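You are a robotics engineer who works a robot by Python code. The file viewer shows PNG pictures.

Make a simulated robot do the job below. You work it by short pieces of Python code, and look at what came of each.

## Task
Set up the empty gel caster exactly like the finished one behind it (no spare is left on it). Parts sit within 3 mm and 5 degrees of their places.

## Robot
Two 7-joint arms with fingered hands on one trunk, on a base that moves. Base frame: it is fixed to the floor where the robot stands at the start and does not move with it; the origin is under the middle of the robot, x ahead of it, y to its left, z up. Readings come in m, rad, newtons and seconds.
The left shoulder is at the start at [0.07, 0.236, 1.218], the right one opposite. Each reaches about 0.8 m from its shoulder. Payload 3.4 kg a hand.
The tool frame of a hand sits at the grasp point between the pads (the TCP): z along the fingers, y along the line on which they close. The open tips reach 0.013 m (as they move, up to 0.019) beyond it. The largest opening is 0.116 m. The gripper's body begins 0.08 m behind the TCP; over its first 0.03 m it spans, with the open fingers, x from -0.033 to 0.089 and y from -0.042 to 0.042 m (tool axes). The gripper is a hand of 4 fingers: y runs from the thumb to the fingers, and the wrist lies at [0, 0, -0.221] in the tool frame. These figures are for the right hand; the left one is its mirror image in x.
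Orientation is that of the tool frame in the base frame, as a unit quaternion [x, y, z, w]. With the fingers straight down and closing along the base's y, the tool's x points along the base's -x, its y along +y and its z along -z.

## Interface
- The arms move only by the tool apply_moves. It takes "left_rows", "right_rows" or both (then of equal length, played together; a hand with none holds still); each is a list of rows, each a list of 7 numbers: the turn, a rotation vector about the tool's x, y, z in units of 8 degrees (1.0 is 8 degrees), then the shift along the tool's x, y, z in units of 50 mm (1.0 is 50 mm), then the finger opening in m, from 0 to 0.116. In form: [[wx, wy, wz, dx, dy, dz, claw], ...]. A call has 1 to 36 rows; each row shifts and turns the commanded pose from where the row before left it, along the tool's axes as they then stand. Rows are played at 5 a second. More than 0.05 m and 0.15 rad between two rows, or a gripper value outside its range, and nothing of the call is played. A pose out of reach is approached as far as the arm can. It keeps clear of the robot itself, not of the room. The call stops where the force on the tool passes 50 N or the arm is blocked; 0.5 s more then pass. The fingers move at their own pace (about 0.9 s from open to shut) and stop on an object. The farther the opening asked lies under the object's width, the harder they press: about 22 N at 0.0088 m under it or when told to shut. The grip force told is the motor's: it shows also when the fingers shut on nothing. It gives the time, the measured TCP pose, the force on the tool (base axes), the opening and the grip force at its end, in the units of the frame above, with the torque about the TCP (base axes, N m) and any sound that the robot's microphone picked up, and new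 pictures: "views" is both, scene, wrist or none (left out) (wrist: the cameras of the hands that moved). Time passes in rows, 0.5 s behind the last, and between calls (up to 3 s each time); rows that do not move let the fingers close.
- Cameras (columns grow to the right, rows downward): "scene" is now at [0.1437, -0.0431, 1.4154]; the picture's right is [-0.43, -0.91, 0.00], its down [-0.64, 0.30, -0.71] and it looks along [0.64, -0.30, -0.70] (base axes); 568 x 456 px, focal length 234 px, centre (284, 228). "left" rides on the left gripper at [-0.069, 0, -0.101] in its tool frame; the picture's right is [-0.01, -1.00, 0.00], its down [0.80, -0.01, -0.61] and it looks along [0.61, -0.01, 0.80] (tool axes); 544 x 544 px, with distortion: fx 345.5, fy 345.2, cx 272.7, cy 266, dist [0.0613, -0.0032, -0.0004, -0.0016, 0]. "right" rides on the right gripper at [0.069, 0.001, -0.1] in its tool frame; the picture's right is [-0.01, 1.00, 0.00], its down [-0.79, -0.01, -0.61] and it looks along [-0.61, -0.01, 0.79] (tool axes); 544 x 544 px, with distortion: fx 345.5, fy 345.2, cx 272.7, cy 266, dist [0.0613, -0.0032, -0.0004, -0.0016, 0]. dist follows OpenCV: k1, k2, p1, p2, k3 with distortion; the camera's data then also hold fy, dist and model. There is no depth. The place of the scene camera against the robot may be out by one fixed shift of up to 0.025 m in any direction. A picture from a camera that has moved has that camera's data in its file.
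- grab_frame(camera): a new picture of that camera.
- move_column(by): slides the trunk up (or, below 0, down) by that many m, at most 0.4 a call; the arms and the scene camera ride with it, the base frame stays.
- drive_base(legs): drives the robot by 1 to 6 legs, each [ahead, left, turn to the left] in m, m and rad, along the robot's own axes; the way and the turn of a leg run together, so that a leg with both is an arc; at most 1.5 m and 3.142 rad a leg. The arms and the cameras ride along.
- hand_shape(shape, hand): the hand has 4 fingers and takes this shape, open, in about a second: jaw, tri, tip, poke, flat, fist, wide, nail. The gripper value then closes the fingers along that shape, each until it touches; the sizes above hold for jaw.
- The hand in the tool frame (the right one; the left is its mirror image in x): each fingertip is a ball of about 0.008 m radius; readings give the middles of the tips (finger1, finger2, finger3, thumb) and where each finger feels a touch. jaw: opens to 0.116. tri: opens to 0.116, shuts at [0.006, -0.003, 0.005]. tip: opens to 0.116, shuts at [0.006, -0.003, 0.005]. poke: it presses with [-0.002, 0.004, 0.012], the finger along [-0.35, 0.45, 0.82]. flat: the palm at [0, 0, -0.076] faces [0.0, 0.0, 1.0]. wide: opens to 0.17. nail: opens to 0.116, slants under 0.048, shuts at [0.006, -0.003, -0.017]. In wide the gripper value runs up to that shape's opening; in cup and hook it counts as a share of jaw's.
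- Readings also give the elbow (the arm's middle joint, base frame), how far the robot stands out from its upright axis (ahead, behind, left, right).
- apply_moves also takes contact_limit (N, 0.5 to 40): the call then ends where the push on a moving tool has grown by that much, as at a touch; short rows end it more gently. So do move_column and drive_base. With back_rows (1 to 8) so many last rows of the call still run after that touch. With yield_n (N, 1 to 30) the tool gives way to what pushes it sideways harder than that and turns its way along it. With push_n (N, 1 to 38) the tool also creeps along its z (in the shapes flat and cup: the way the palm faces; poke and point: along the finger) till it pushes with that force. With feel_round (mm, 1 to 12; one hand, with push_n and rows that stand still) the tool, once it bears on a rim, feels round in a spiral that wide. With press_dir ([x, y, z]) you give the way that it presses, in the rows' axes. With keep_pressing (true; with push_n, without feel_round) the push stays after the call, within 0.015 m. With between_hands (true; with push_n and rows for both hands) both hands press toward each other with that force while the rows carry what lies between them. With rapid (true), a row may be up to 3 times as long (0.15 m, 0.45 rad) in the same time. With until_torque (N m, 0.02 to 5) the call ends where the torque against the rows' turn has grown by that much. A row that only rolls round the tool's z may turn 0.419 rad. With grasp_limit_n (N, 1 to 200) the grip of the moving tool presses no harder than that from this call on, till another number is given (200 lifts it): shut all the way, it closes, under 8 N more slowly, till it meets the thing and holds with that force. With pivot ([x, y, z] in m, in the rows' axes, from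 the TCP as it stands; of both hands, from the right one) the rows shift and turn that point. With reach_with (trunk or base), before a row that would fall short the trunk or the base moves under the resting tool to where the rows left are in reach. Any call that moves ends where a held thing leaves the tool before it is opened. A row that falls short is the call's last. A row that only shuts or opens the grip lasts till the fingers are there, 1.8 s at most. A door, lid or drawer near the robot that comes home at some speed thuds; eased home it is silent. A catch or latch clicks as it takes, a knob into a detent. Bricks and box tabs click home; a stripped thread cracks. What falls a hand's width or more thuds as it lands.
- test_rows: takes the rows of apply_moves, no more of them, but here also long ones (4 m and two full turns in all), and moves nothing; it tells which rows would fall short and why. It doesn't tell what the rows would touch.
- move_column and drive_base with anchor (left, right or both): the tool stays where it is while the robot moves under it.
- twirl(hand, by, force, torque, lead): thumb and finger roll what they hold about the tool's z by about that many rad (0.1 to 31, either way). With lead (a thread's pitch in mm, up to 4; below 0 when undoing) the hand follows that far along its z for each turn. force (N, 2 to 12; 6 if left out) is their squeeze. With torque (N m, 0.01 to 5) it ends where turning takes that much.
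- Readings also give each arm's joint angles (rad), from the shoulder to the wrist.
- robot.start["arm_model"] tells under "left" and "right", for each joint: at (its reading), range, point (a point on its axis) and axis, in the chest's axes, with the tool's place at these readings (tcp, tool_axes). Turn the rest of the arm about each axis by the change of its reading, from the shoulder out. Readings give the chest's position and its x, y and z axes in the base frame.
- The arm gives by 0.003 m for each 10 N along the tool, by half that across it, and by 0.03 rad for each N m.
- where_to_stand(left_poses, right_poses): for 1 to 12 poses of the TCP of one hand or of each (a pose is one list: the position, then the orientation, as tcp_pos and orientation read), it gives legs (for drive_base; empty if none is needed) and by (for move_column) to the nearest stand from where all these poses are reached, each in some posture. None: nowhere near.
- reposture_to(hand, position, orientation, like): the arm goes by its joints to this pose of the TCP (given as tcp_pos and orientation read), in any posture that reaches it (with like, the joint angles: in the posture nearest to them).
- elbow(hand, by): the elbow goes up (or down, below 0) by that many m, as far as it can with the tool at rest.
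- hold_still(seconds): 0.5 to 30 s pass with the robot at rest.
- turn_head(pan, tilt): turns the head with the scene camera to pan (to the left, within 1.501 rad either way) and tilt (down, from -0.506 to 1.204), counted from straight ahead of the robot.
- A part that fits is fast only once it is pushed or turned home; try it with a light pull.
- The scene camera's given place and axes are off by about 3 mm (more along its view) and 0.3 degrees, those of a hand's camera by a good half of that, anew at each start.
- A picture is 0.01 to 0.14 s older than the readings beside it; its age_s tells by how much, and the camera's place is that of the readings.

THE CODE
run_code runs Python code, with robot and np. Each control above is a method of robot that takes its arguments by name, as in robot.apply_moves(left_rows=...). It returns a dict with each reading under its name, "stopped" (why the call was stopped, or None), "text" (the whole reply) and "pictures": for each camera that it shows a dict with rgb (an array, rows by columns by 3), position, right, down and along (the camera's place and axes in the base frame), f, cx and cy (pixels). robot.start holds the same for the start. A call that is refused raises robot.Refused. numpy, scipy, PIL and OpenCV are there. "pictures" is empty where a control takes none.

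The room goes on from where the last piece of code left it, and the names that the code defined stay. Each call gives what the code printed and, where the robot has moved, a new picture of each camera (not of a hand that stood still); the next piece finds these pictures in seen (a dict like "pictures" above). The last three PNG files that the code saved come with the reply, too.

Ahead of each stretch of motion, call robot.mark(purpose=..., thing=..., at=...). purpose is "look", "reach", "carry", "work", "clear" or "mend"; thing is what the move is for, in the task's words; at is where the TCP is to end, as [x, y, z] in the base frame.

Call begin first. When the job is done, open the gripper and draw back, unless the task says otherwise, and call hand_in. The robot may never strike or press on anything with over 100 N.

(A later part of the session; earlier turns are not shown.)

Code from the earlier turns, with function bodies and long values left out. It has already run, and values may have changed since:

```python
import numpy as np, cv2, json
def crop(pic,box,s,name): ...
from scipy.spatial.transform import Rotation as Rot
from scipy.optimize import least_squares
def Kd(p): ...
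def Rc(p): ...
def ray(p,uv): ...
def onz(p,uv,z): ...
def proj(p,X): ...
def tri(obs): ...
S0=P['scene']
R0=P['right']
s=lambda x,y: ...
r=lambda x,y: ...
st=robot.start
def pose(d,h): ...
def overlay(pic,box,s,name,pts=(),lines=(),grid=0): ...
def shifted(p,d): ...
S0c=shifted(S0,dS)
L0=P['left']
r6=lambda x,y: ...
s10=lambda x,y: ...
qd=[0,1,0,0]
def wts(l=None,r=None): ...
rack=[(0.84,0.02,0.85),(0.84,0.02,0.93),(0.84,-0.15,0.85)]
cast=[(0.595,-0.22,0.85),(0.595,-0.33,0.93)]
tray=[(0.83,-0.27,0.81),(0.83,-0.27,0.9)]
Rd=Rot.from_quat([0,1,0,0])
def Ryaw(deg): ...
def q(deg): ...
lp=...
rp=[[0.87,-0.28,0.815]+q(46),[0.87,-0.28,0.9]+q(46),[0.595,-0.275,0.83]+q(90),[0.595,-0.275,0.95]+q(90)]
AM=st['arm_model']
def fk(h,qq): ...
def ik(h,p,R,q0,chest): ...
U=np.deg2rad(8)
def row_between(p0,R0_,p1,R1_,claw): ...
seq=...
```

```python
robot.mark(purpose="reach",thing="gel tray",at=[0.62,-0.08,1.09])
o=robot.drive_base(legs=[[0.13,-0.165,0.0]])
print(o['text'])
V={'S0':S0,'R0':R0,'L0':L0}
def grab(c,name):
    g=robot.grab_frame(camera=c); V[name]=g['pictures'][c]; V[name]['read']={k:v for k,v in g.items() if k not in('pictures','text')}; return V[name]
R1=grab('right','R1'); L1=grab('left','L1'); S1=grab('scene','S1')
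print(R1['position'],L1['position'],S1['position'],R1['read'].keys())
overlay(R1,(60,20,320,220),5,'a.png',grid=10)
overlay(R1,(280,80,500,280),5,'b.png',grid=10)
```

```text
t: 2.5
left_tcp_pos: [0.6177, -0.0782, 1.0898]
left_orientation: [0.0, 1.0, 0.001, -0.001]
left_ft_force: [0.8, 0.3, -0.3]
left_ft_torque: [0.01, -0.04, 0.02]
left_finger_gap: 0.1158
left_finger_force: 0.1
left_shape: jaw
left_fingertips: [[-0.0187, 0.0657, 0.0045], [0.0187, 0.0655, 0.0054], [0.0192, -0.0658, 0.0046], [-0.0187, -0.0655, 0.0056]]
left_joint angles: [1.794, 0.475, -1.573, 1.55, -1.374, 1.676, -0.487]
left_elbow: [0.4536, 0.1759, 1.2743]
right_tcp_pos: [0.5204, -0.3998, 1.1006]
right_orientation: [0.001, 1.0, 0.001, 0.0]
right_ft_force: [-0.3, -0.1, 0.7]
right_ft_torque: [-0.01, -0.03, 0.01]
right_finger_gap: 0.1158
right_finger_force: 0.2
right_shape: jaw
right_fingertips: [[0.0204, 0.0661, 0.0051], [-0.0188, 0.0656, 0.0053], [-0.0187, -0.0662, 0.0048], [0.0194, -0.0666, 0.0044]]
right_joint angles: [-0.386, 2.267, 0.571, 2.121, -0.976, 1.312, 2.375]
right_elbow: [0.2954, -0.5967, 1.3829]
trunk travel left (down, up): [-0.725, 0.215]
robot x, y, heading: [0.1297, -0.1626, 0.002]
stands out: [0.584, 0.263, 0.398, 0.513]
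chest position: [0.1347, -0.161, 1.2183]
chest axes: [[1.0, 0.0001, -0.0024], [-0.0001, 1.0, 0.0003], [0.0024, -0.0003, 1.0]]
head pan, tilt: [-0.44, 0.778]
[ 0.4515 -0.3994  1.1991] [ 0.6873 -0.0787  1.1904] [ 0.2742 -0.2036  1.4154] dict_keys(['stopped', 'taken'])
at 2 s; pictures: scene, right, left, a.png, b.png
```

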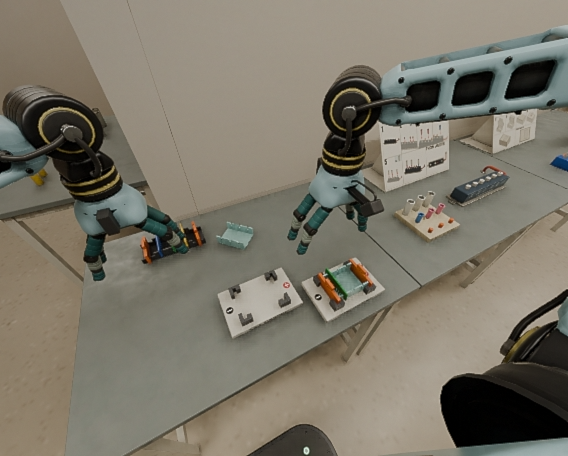

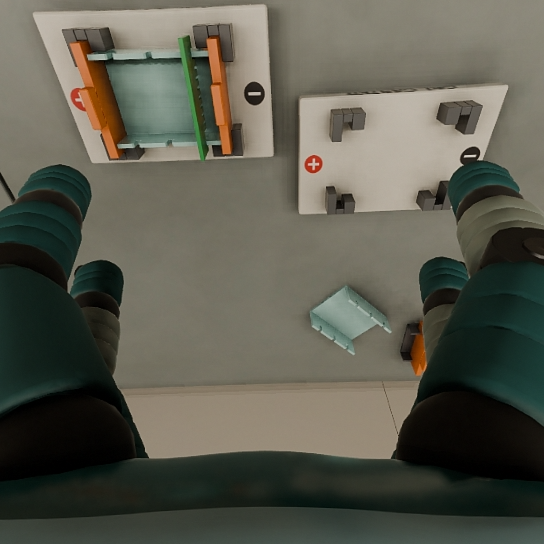

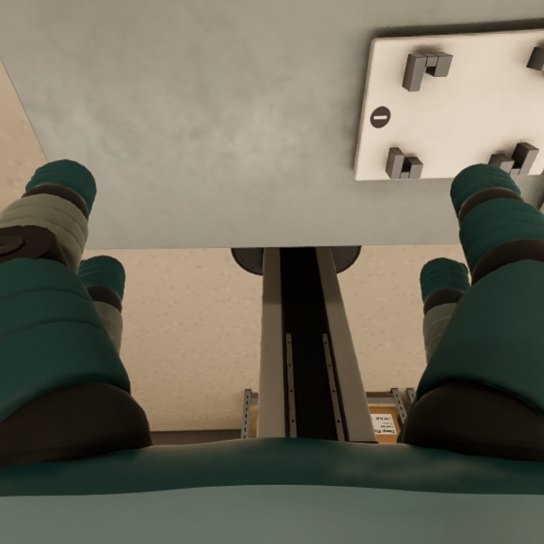

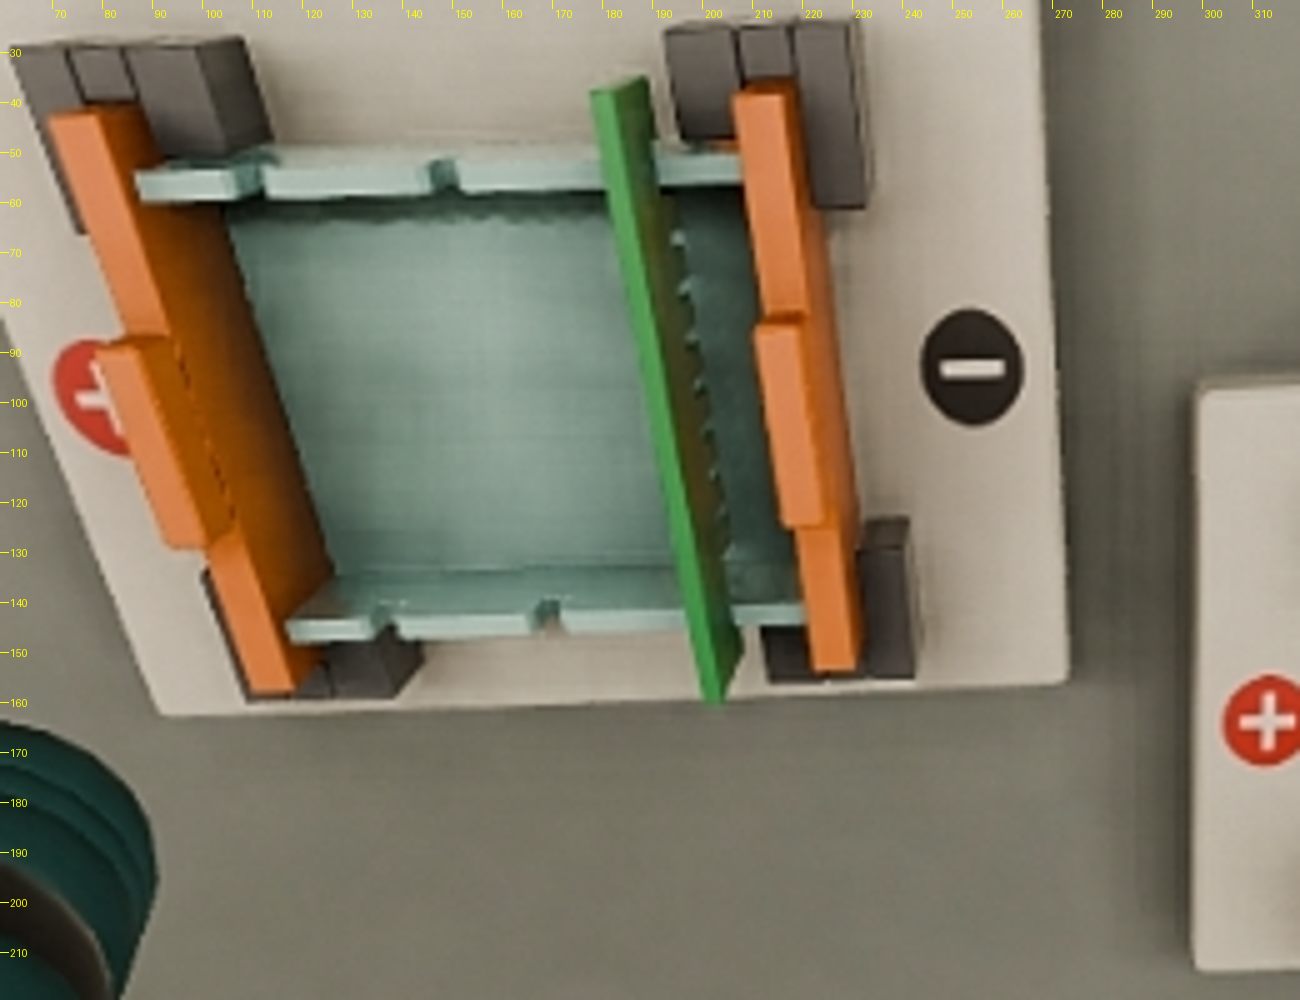

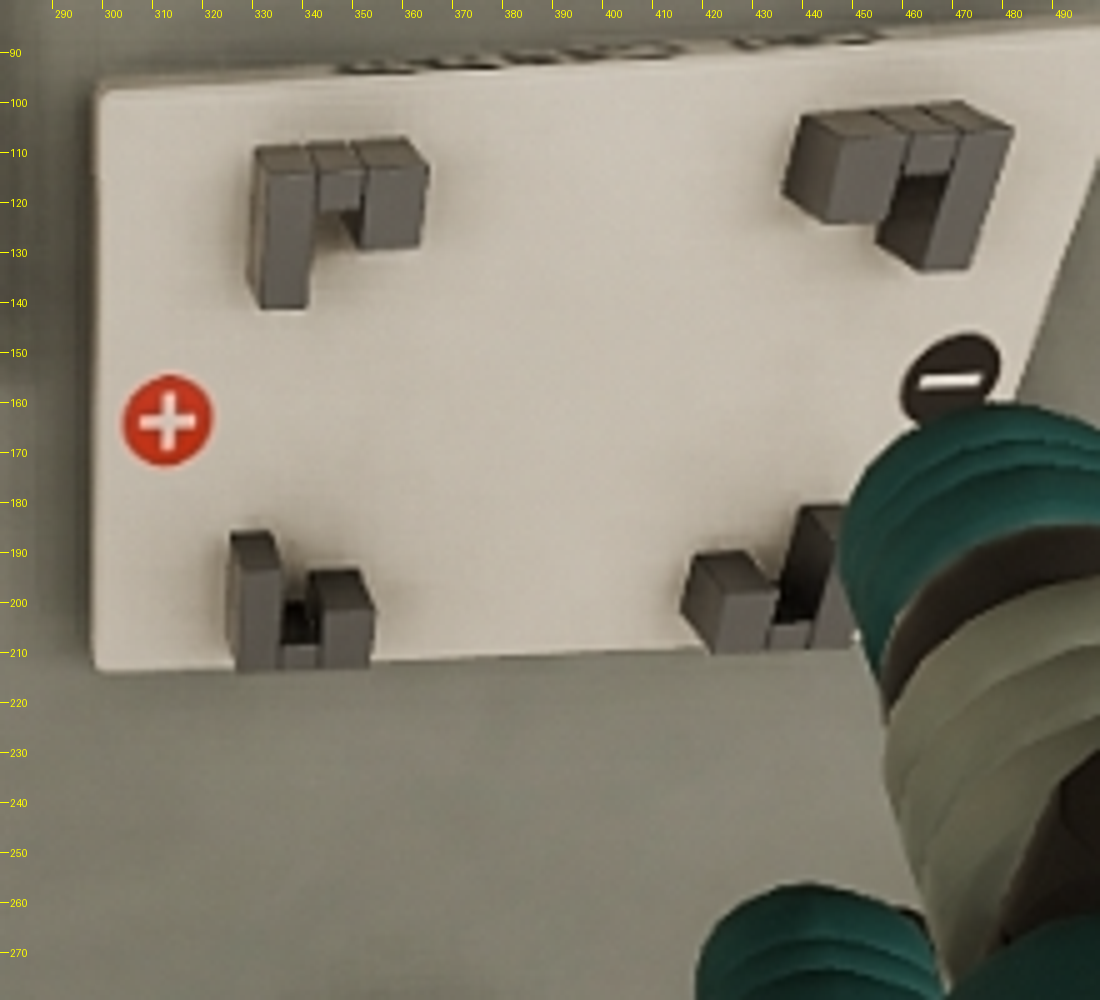

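```python
import time
def grab(c,name,n=4):
    ims=[];ps=[]
    for i in range(n):
        g=robot.grab_frame(camera=c); p=g['pictures'][c]; ims.append(p['rgb'].astype(float)); ps.append(p['position'])
    p=dict(p); p['f32']=np.mean(ims,0); p['rgb']=np.clip(p['f32']+.5,0,255).astype(np.uint8); V[name]=p
    if np.ptp(ps,axis=0).max()>1e-5: print('pos spread',np.ptp(ps,axis=0))
    return p
t0=time.time()
R1=grab('right','R1',6); L1=grab('left','L1',6); S1=grab('scene','S1',6)
print(time.time()-t0)
overlay(R1,(160,10,280,170),8,'a.png',grid=10)
overlay(L1,(345,15,544,195),6,'b.png',grid=10)
overlay(S1,(295,250,395,330),11,'c.png',grid=10)
```

```text
7.925594806671143
at 2 s; pictures: a.png, b.png, c.png
```

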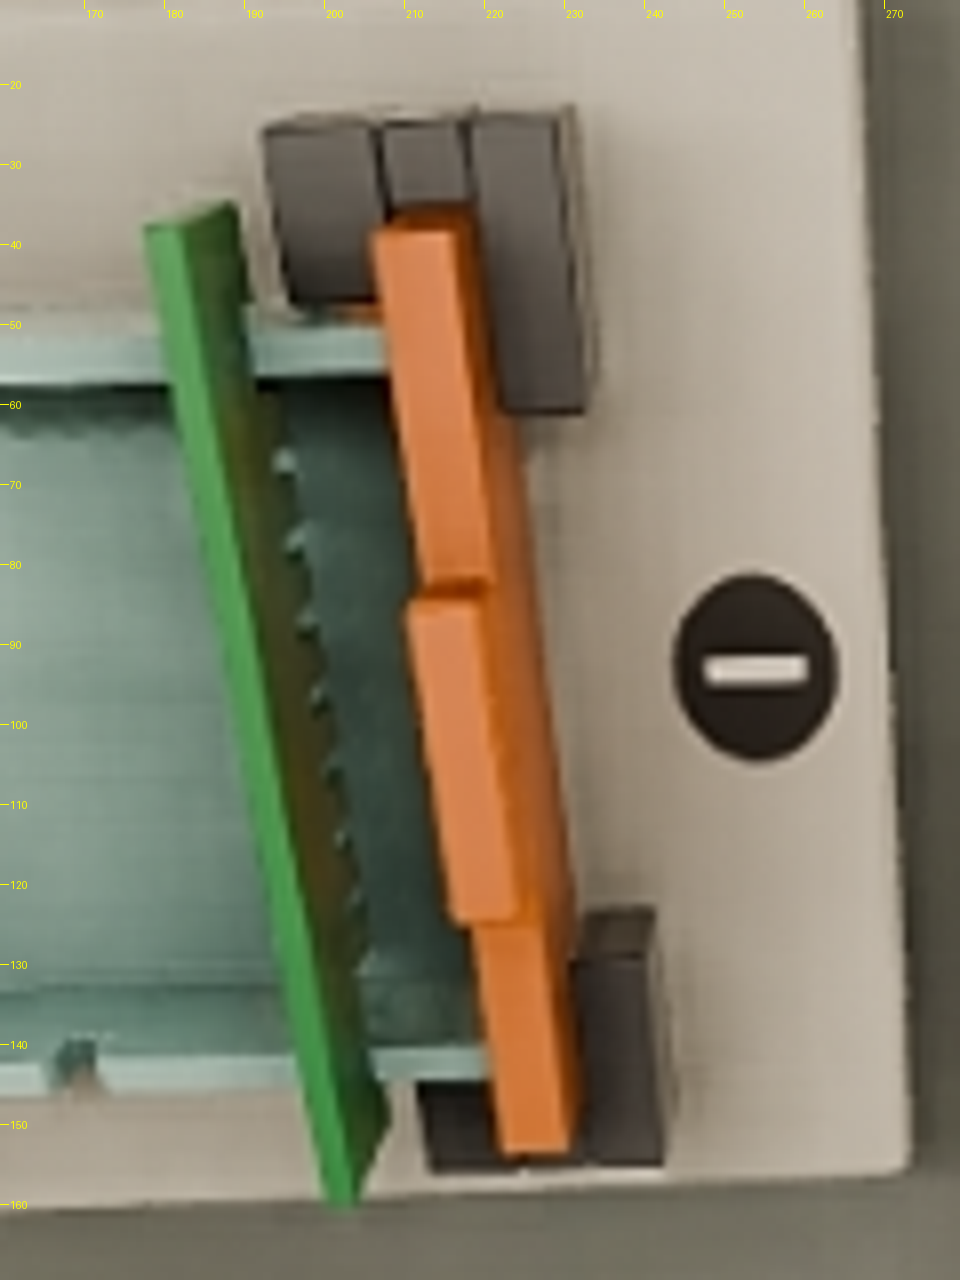

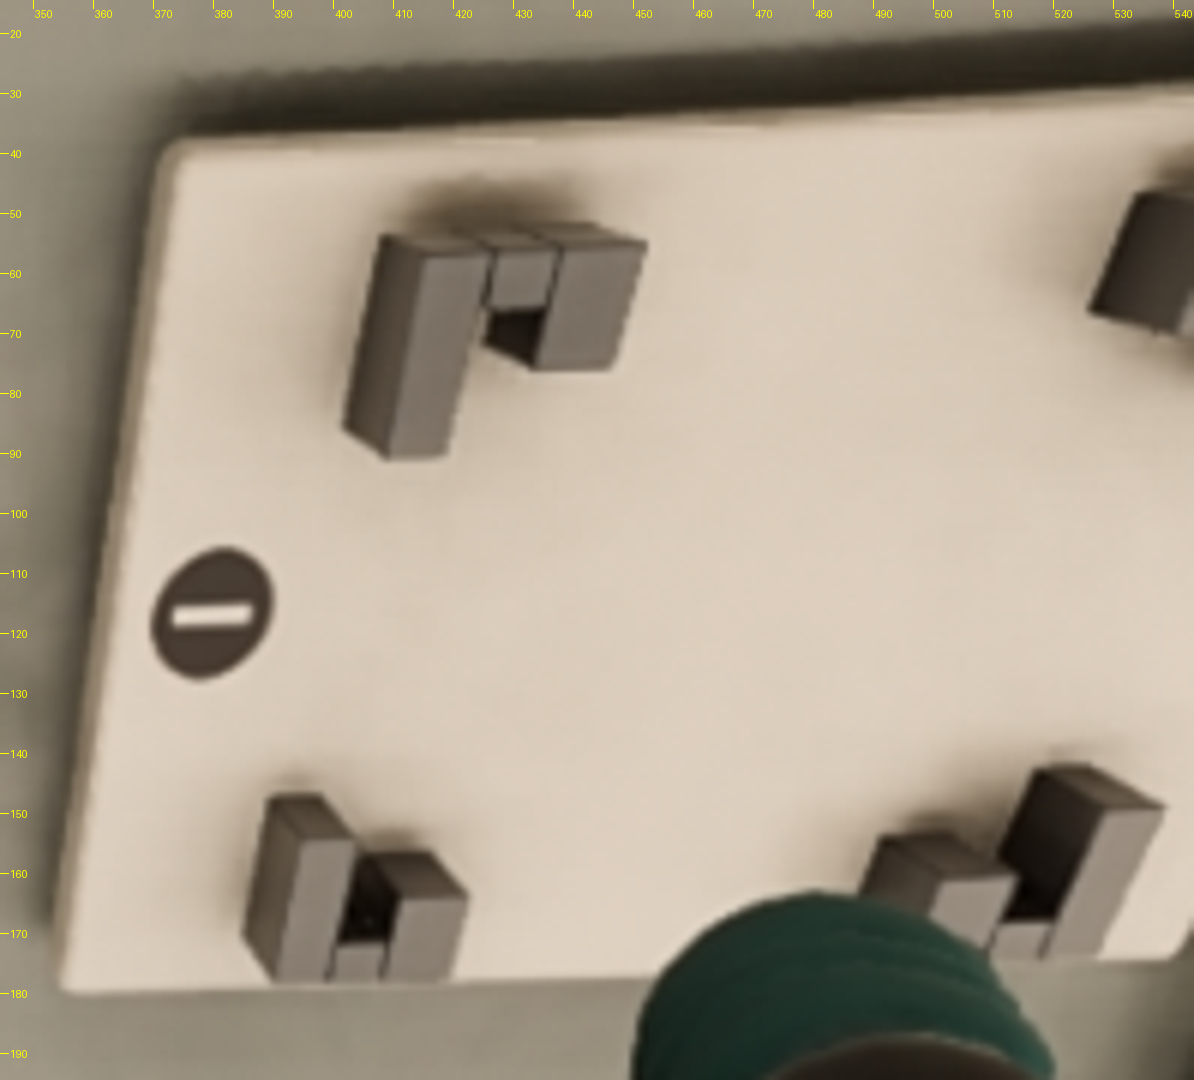

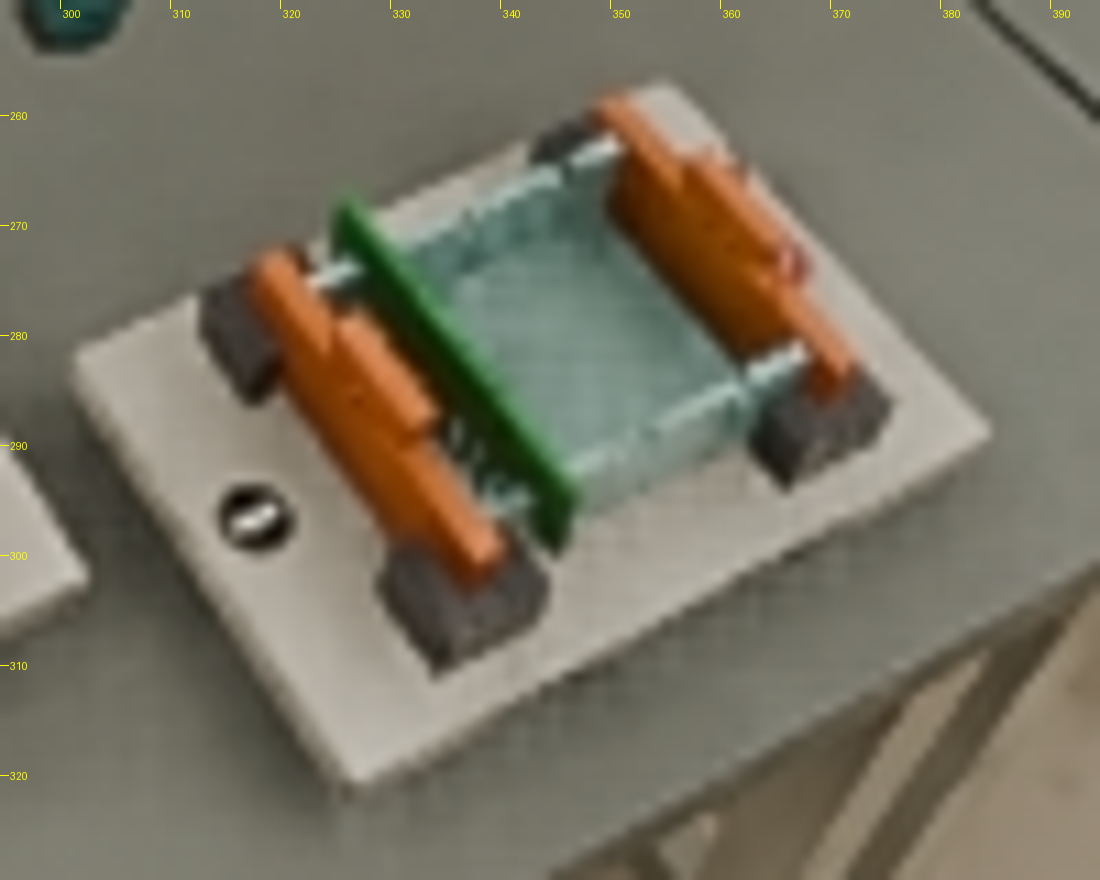

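```python
robot.mark(purpose="reach",thing="gel tray",at=[0.845,-0.155,1.09])
o=robot.drive_base(legs=[[0.228,-0.08,0.0]])
print(o['text']); last=o
R2=grab('right','R2',4); L2=grab('left','L2',6); S2=grab('scene','S2',4)
print(L2['position'],R2['position'])
overlay(L2,(280,130,520,340),5,'a.png',grid=10)
overlay(S2,(60,170,330,400),4,'b.png',grid=10)
```

```text
t: 4.9
left_tcp_pos: [0.8508, -0.1605, 1.0895]
left_orientation: [0.001, 1.0, 0.002, -0.002]
left_ft_force: [1.0, -0.6, -0.6]
left_ft_torque: [0.0, -0.01, 0.0]
left_finger_gap: 0.1158
left_finger_force: 0.0
left_shape: jaw
left_fingertips: [[-0.0187, 0.0657, 0.0045], [0.0187, 0.0655, 0.0054], [0.0192, -0.0658, 0.0046], [-0.0187, -0.0655, 0.0056]]
left_joint angles: [1.794, 0.475, -1.573, 1.548, -1.374, 1.676, -0.487]
left_elbow: [0.6807, 0.0911, 1.2744]
right_tcp_pos: [0.7502, -0.481, 1.0984]
right_orientation: [0.003, 1.0, 0.001, -0.002]
right_ft_force: [-0.2, -1.3, -0.7]
right_ft_torque: [0.0, -0.02, -0.02]
right_finger_gap: 0.1158
right_finger_force: 0.2
right_shape: jaw
right_fingertips: [[0.0204, 0.0661, 0.0051], [-0.0188, 0.0656, 0.0053], [-0.0187, -0.0662, 0.0048], [0.0194, -0.0666, 0.0044]]
right_joint angles: [-0.386, 2.267, 0.571, 2.119, -0.976, 1.312, 2.375]
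right_elbow: [0.5214, -0.675, 1.381]
trunk travel left (down, up): [-0.725, 0.215]
robot x, y, heading: [0.3614, -0.2411, -0.004]
stands out: [0.586, 0.263, 0.397, 0.514]
chest position: [0.3651, -0.2426, 1.218]
chest axes: [[1.0, -0.0029, -0.0038], [0.0029, 1.0, 0.0008], [0.0038, -0.0008, 1.0]]
head pan, tilt: [-0.44, 0.778]
[ 0.9201 -0.1603  1.1894] [ 0.6815 -0.4812  1.1979]
at 5 s; pictures: scene, right, left, a.png, b.png
```

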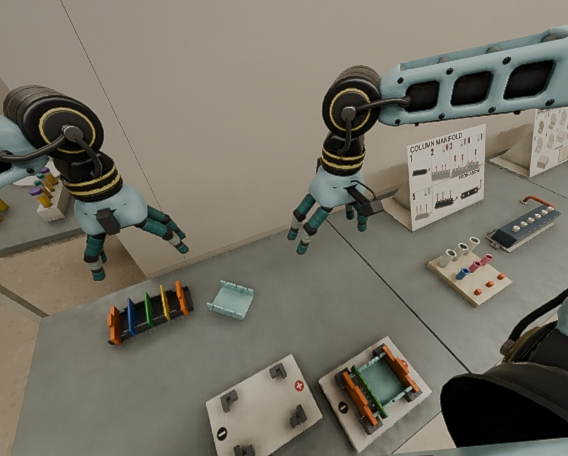

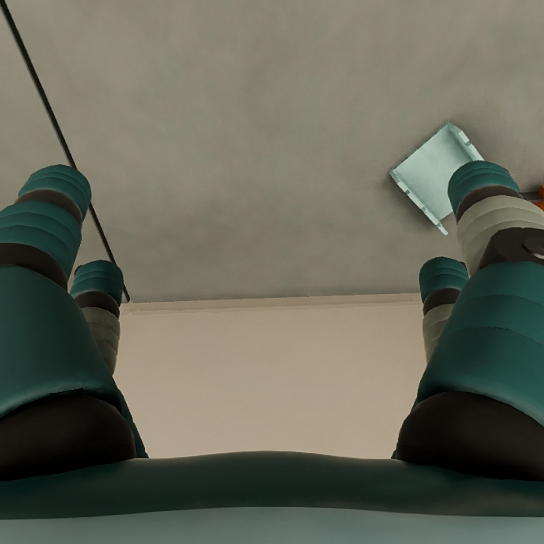

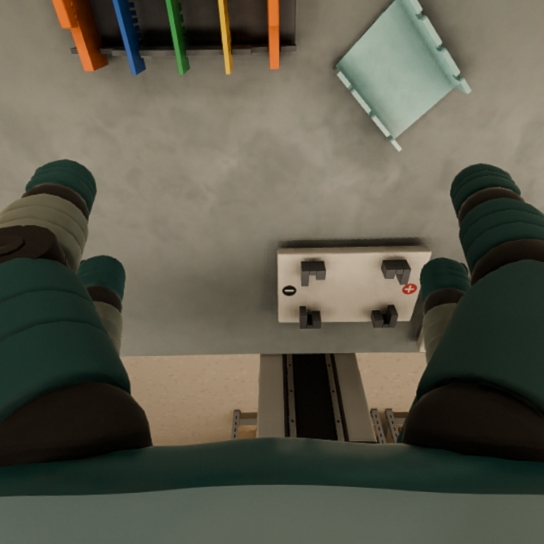

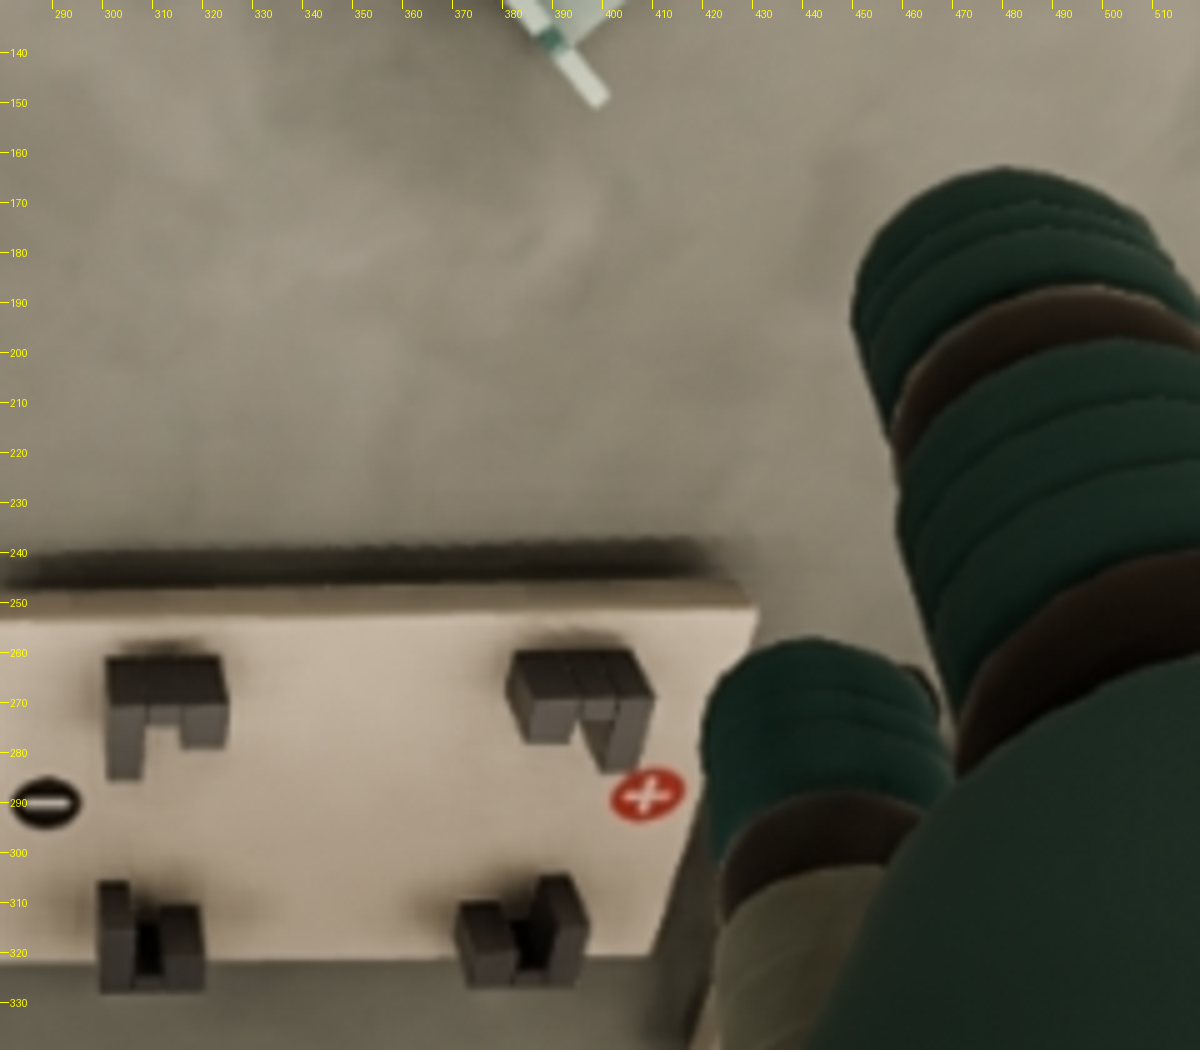

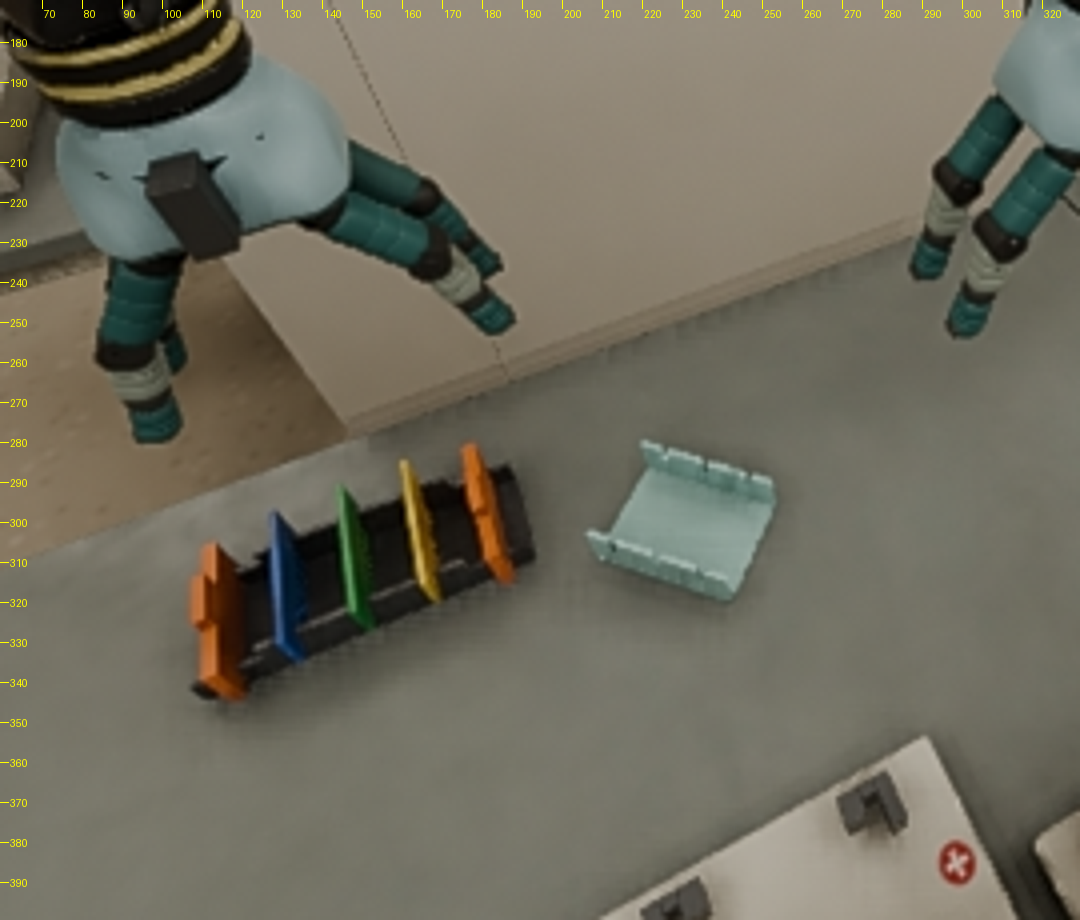

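```python
def px(box,s): return lambda x,y:(box[0]+x/s-.5,box[1]+y/s-.5)
r1=px((280,80),5); l1=px((345,15),6); l2=px((280,130),5); r0=px((0,130),3); r1a=px((60,20),5); r1b=px((160,10),8); s1c=px((295,250),11)
print('minus',tri([(R0,r0(941,377)),(R1,r1(950,381)),(L1,l1(212,615)),(L2,l2(47,803))]))
print('plus',tri([(R0,r0(565,391)),(R1,r1(167,421)),(L2,l2(648,795))]))
print('near-minus outer top inner-end corner(outer side)',tri([(R1,r1(969,268)),(L1,l1(303,840)),(L2,l2(98,935))]))
print('far-minus outer top far corner',tri([(R0,r0(910,499)),(L1,l1(423,256)),(L2,l2(107,706))]))
zt=0.8365
for n,pts in [('near plus outer',[(258,170),(313,168),(308,308),(260,308)]),('near plus inner',[(365,167),(429,165),(420,247),(358,248)]),('near plus mid',[(318,210),(360,210)]),
  ('far plus outer',[(238,570),(280,568),(278,672),(236,672)]),('far plus inner',[(323,608),(374,606),(372,668),(320,668)]),('near minus inner',[(838,135),(901,134),(880,222),(825,222)]),('near minus outer',[(957,132),(1013,130),(969,268),(918,270)])]:
    print(n,[onz(R1,r1(*p_),zt)[:2] for p_ in pts])
print('plate',[onz(R1,r1(*p_),0.818)[:2] for p_ in [(97,97),(94,669)]],[onz(L1,l1(*p_),0.818)[:2] for p_ in [(168,145),(60,992)]])
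overlay(L2,(325,0,485,160),7,'a.png',grid=10)
overlay(R2,(380,110,500,245),8,'b.png',grid=10)
overlay(L2,(40,0,310,90),5,'c.png',grid=10)
```

```text
minus (array([ 0.5929, -0.1861,  0.8199]), [0.0006, 0.001, 0.0006, 0.0009])
plus (array([ 0.5975, -0.3554,  0.8204]), [0.0013, 0.0014, 0.0014])
near-minus outer top inner-end corner(outer side) (array([ 0.5623, -0.2019,  0.8411]), [0.0009, 0.0015, 0.002])
far-minus outer top far corner (array([ 0.6463, -0.1988,  0.8433]), [0.0005, 0.0006, 0.0011])
near plus outer [array([ 0.5409, -0.3436]), array([ 0.5408, -0.3329]), array([ 0.5674, -0.3309]), array([ 0.5672, -0.3407])]
near plus inner [array([ 0.5409, -0.3228]), array([ 0.5408, -0.3105]), array([ 0.556 , -0.3098]), array([ 0.5559, -0.3222])]
near plus mid [array([ 0.5485, -0.3311]), array([ 0.5487, -0.3228])]
far plus outer [array([ 0.6251, -0.3403]), array([ 0.6248, -0.3308]), array([ 0.6513, -0.3286]), array([ 0.6512, -0.3385])]
far plus inner [array([ 0.6349, -0.3199]), array([ 0.6346, -0.3083]), array([ 0.6507, -0.3067]), array([ 0.6504, -0.3189])]
near minus inner [array([ 0.5378, -0.2335]), array([ 0.538 , -0.2218]), array([ 0.5539, -0.2205]), array([ 0.5535, -0.2312])]
near minus outer [array([ 0.5381, -0.2114]), array([ 0.5381, -0.2011]), array([ 0.5632, -0.2003]), array([ 0.5633, -0.2102])]
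plate [array([ 0.5314, -0.3743]), array([ 0.66  , -0.3707])] [array([ 0.6569, -0.1671]), array([ 0.5264, -0.1725])]
at 5 s; pictures: a.png, b.png, c.png
```

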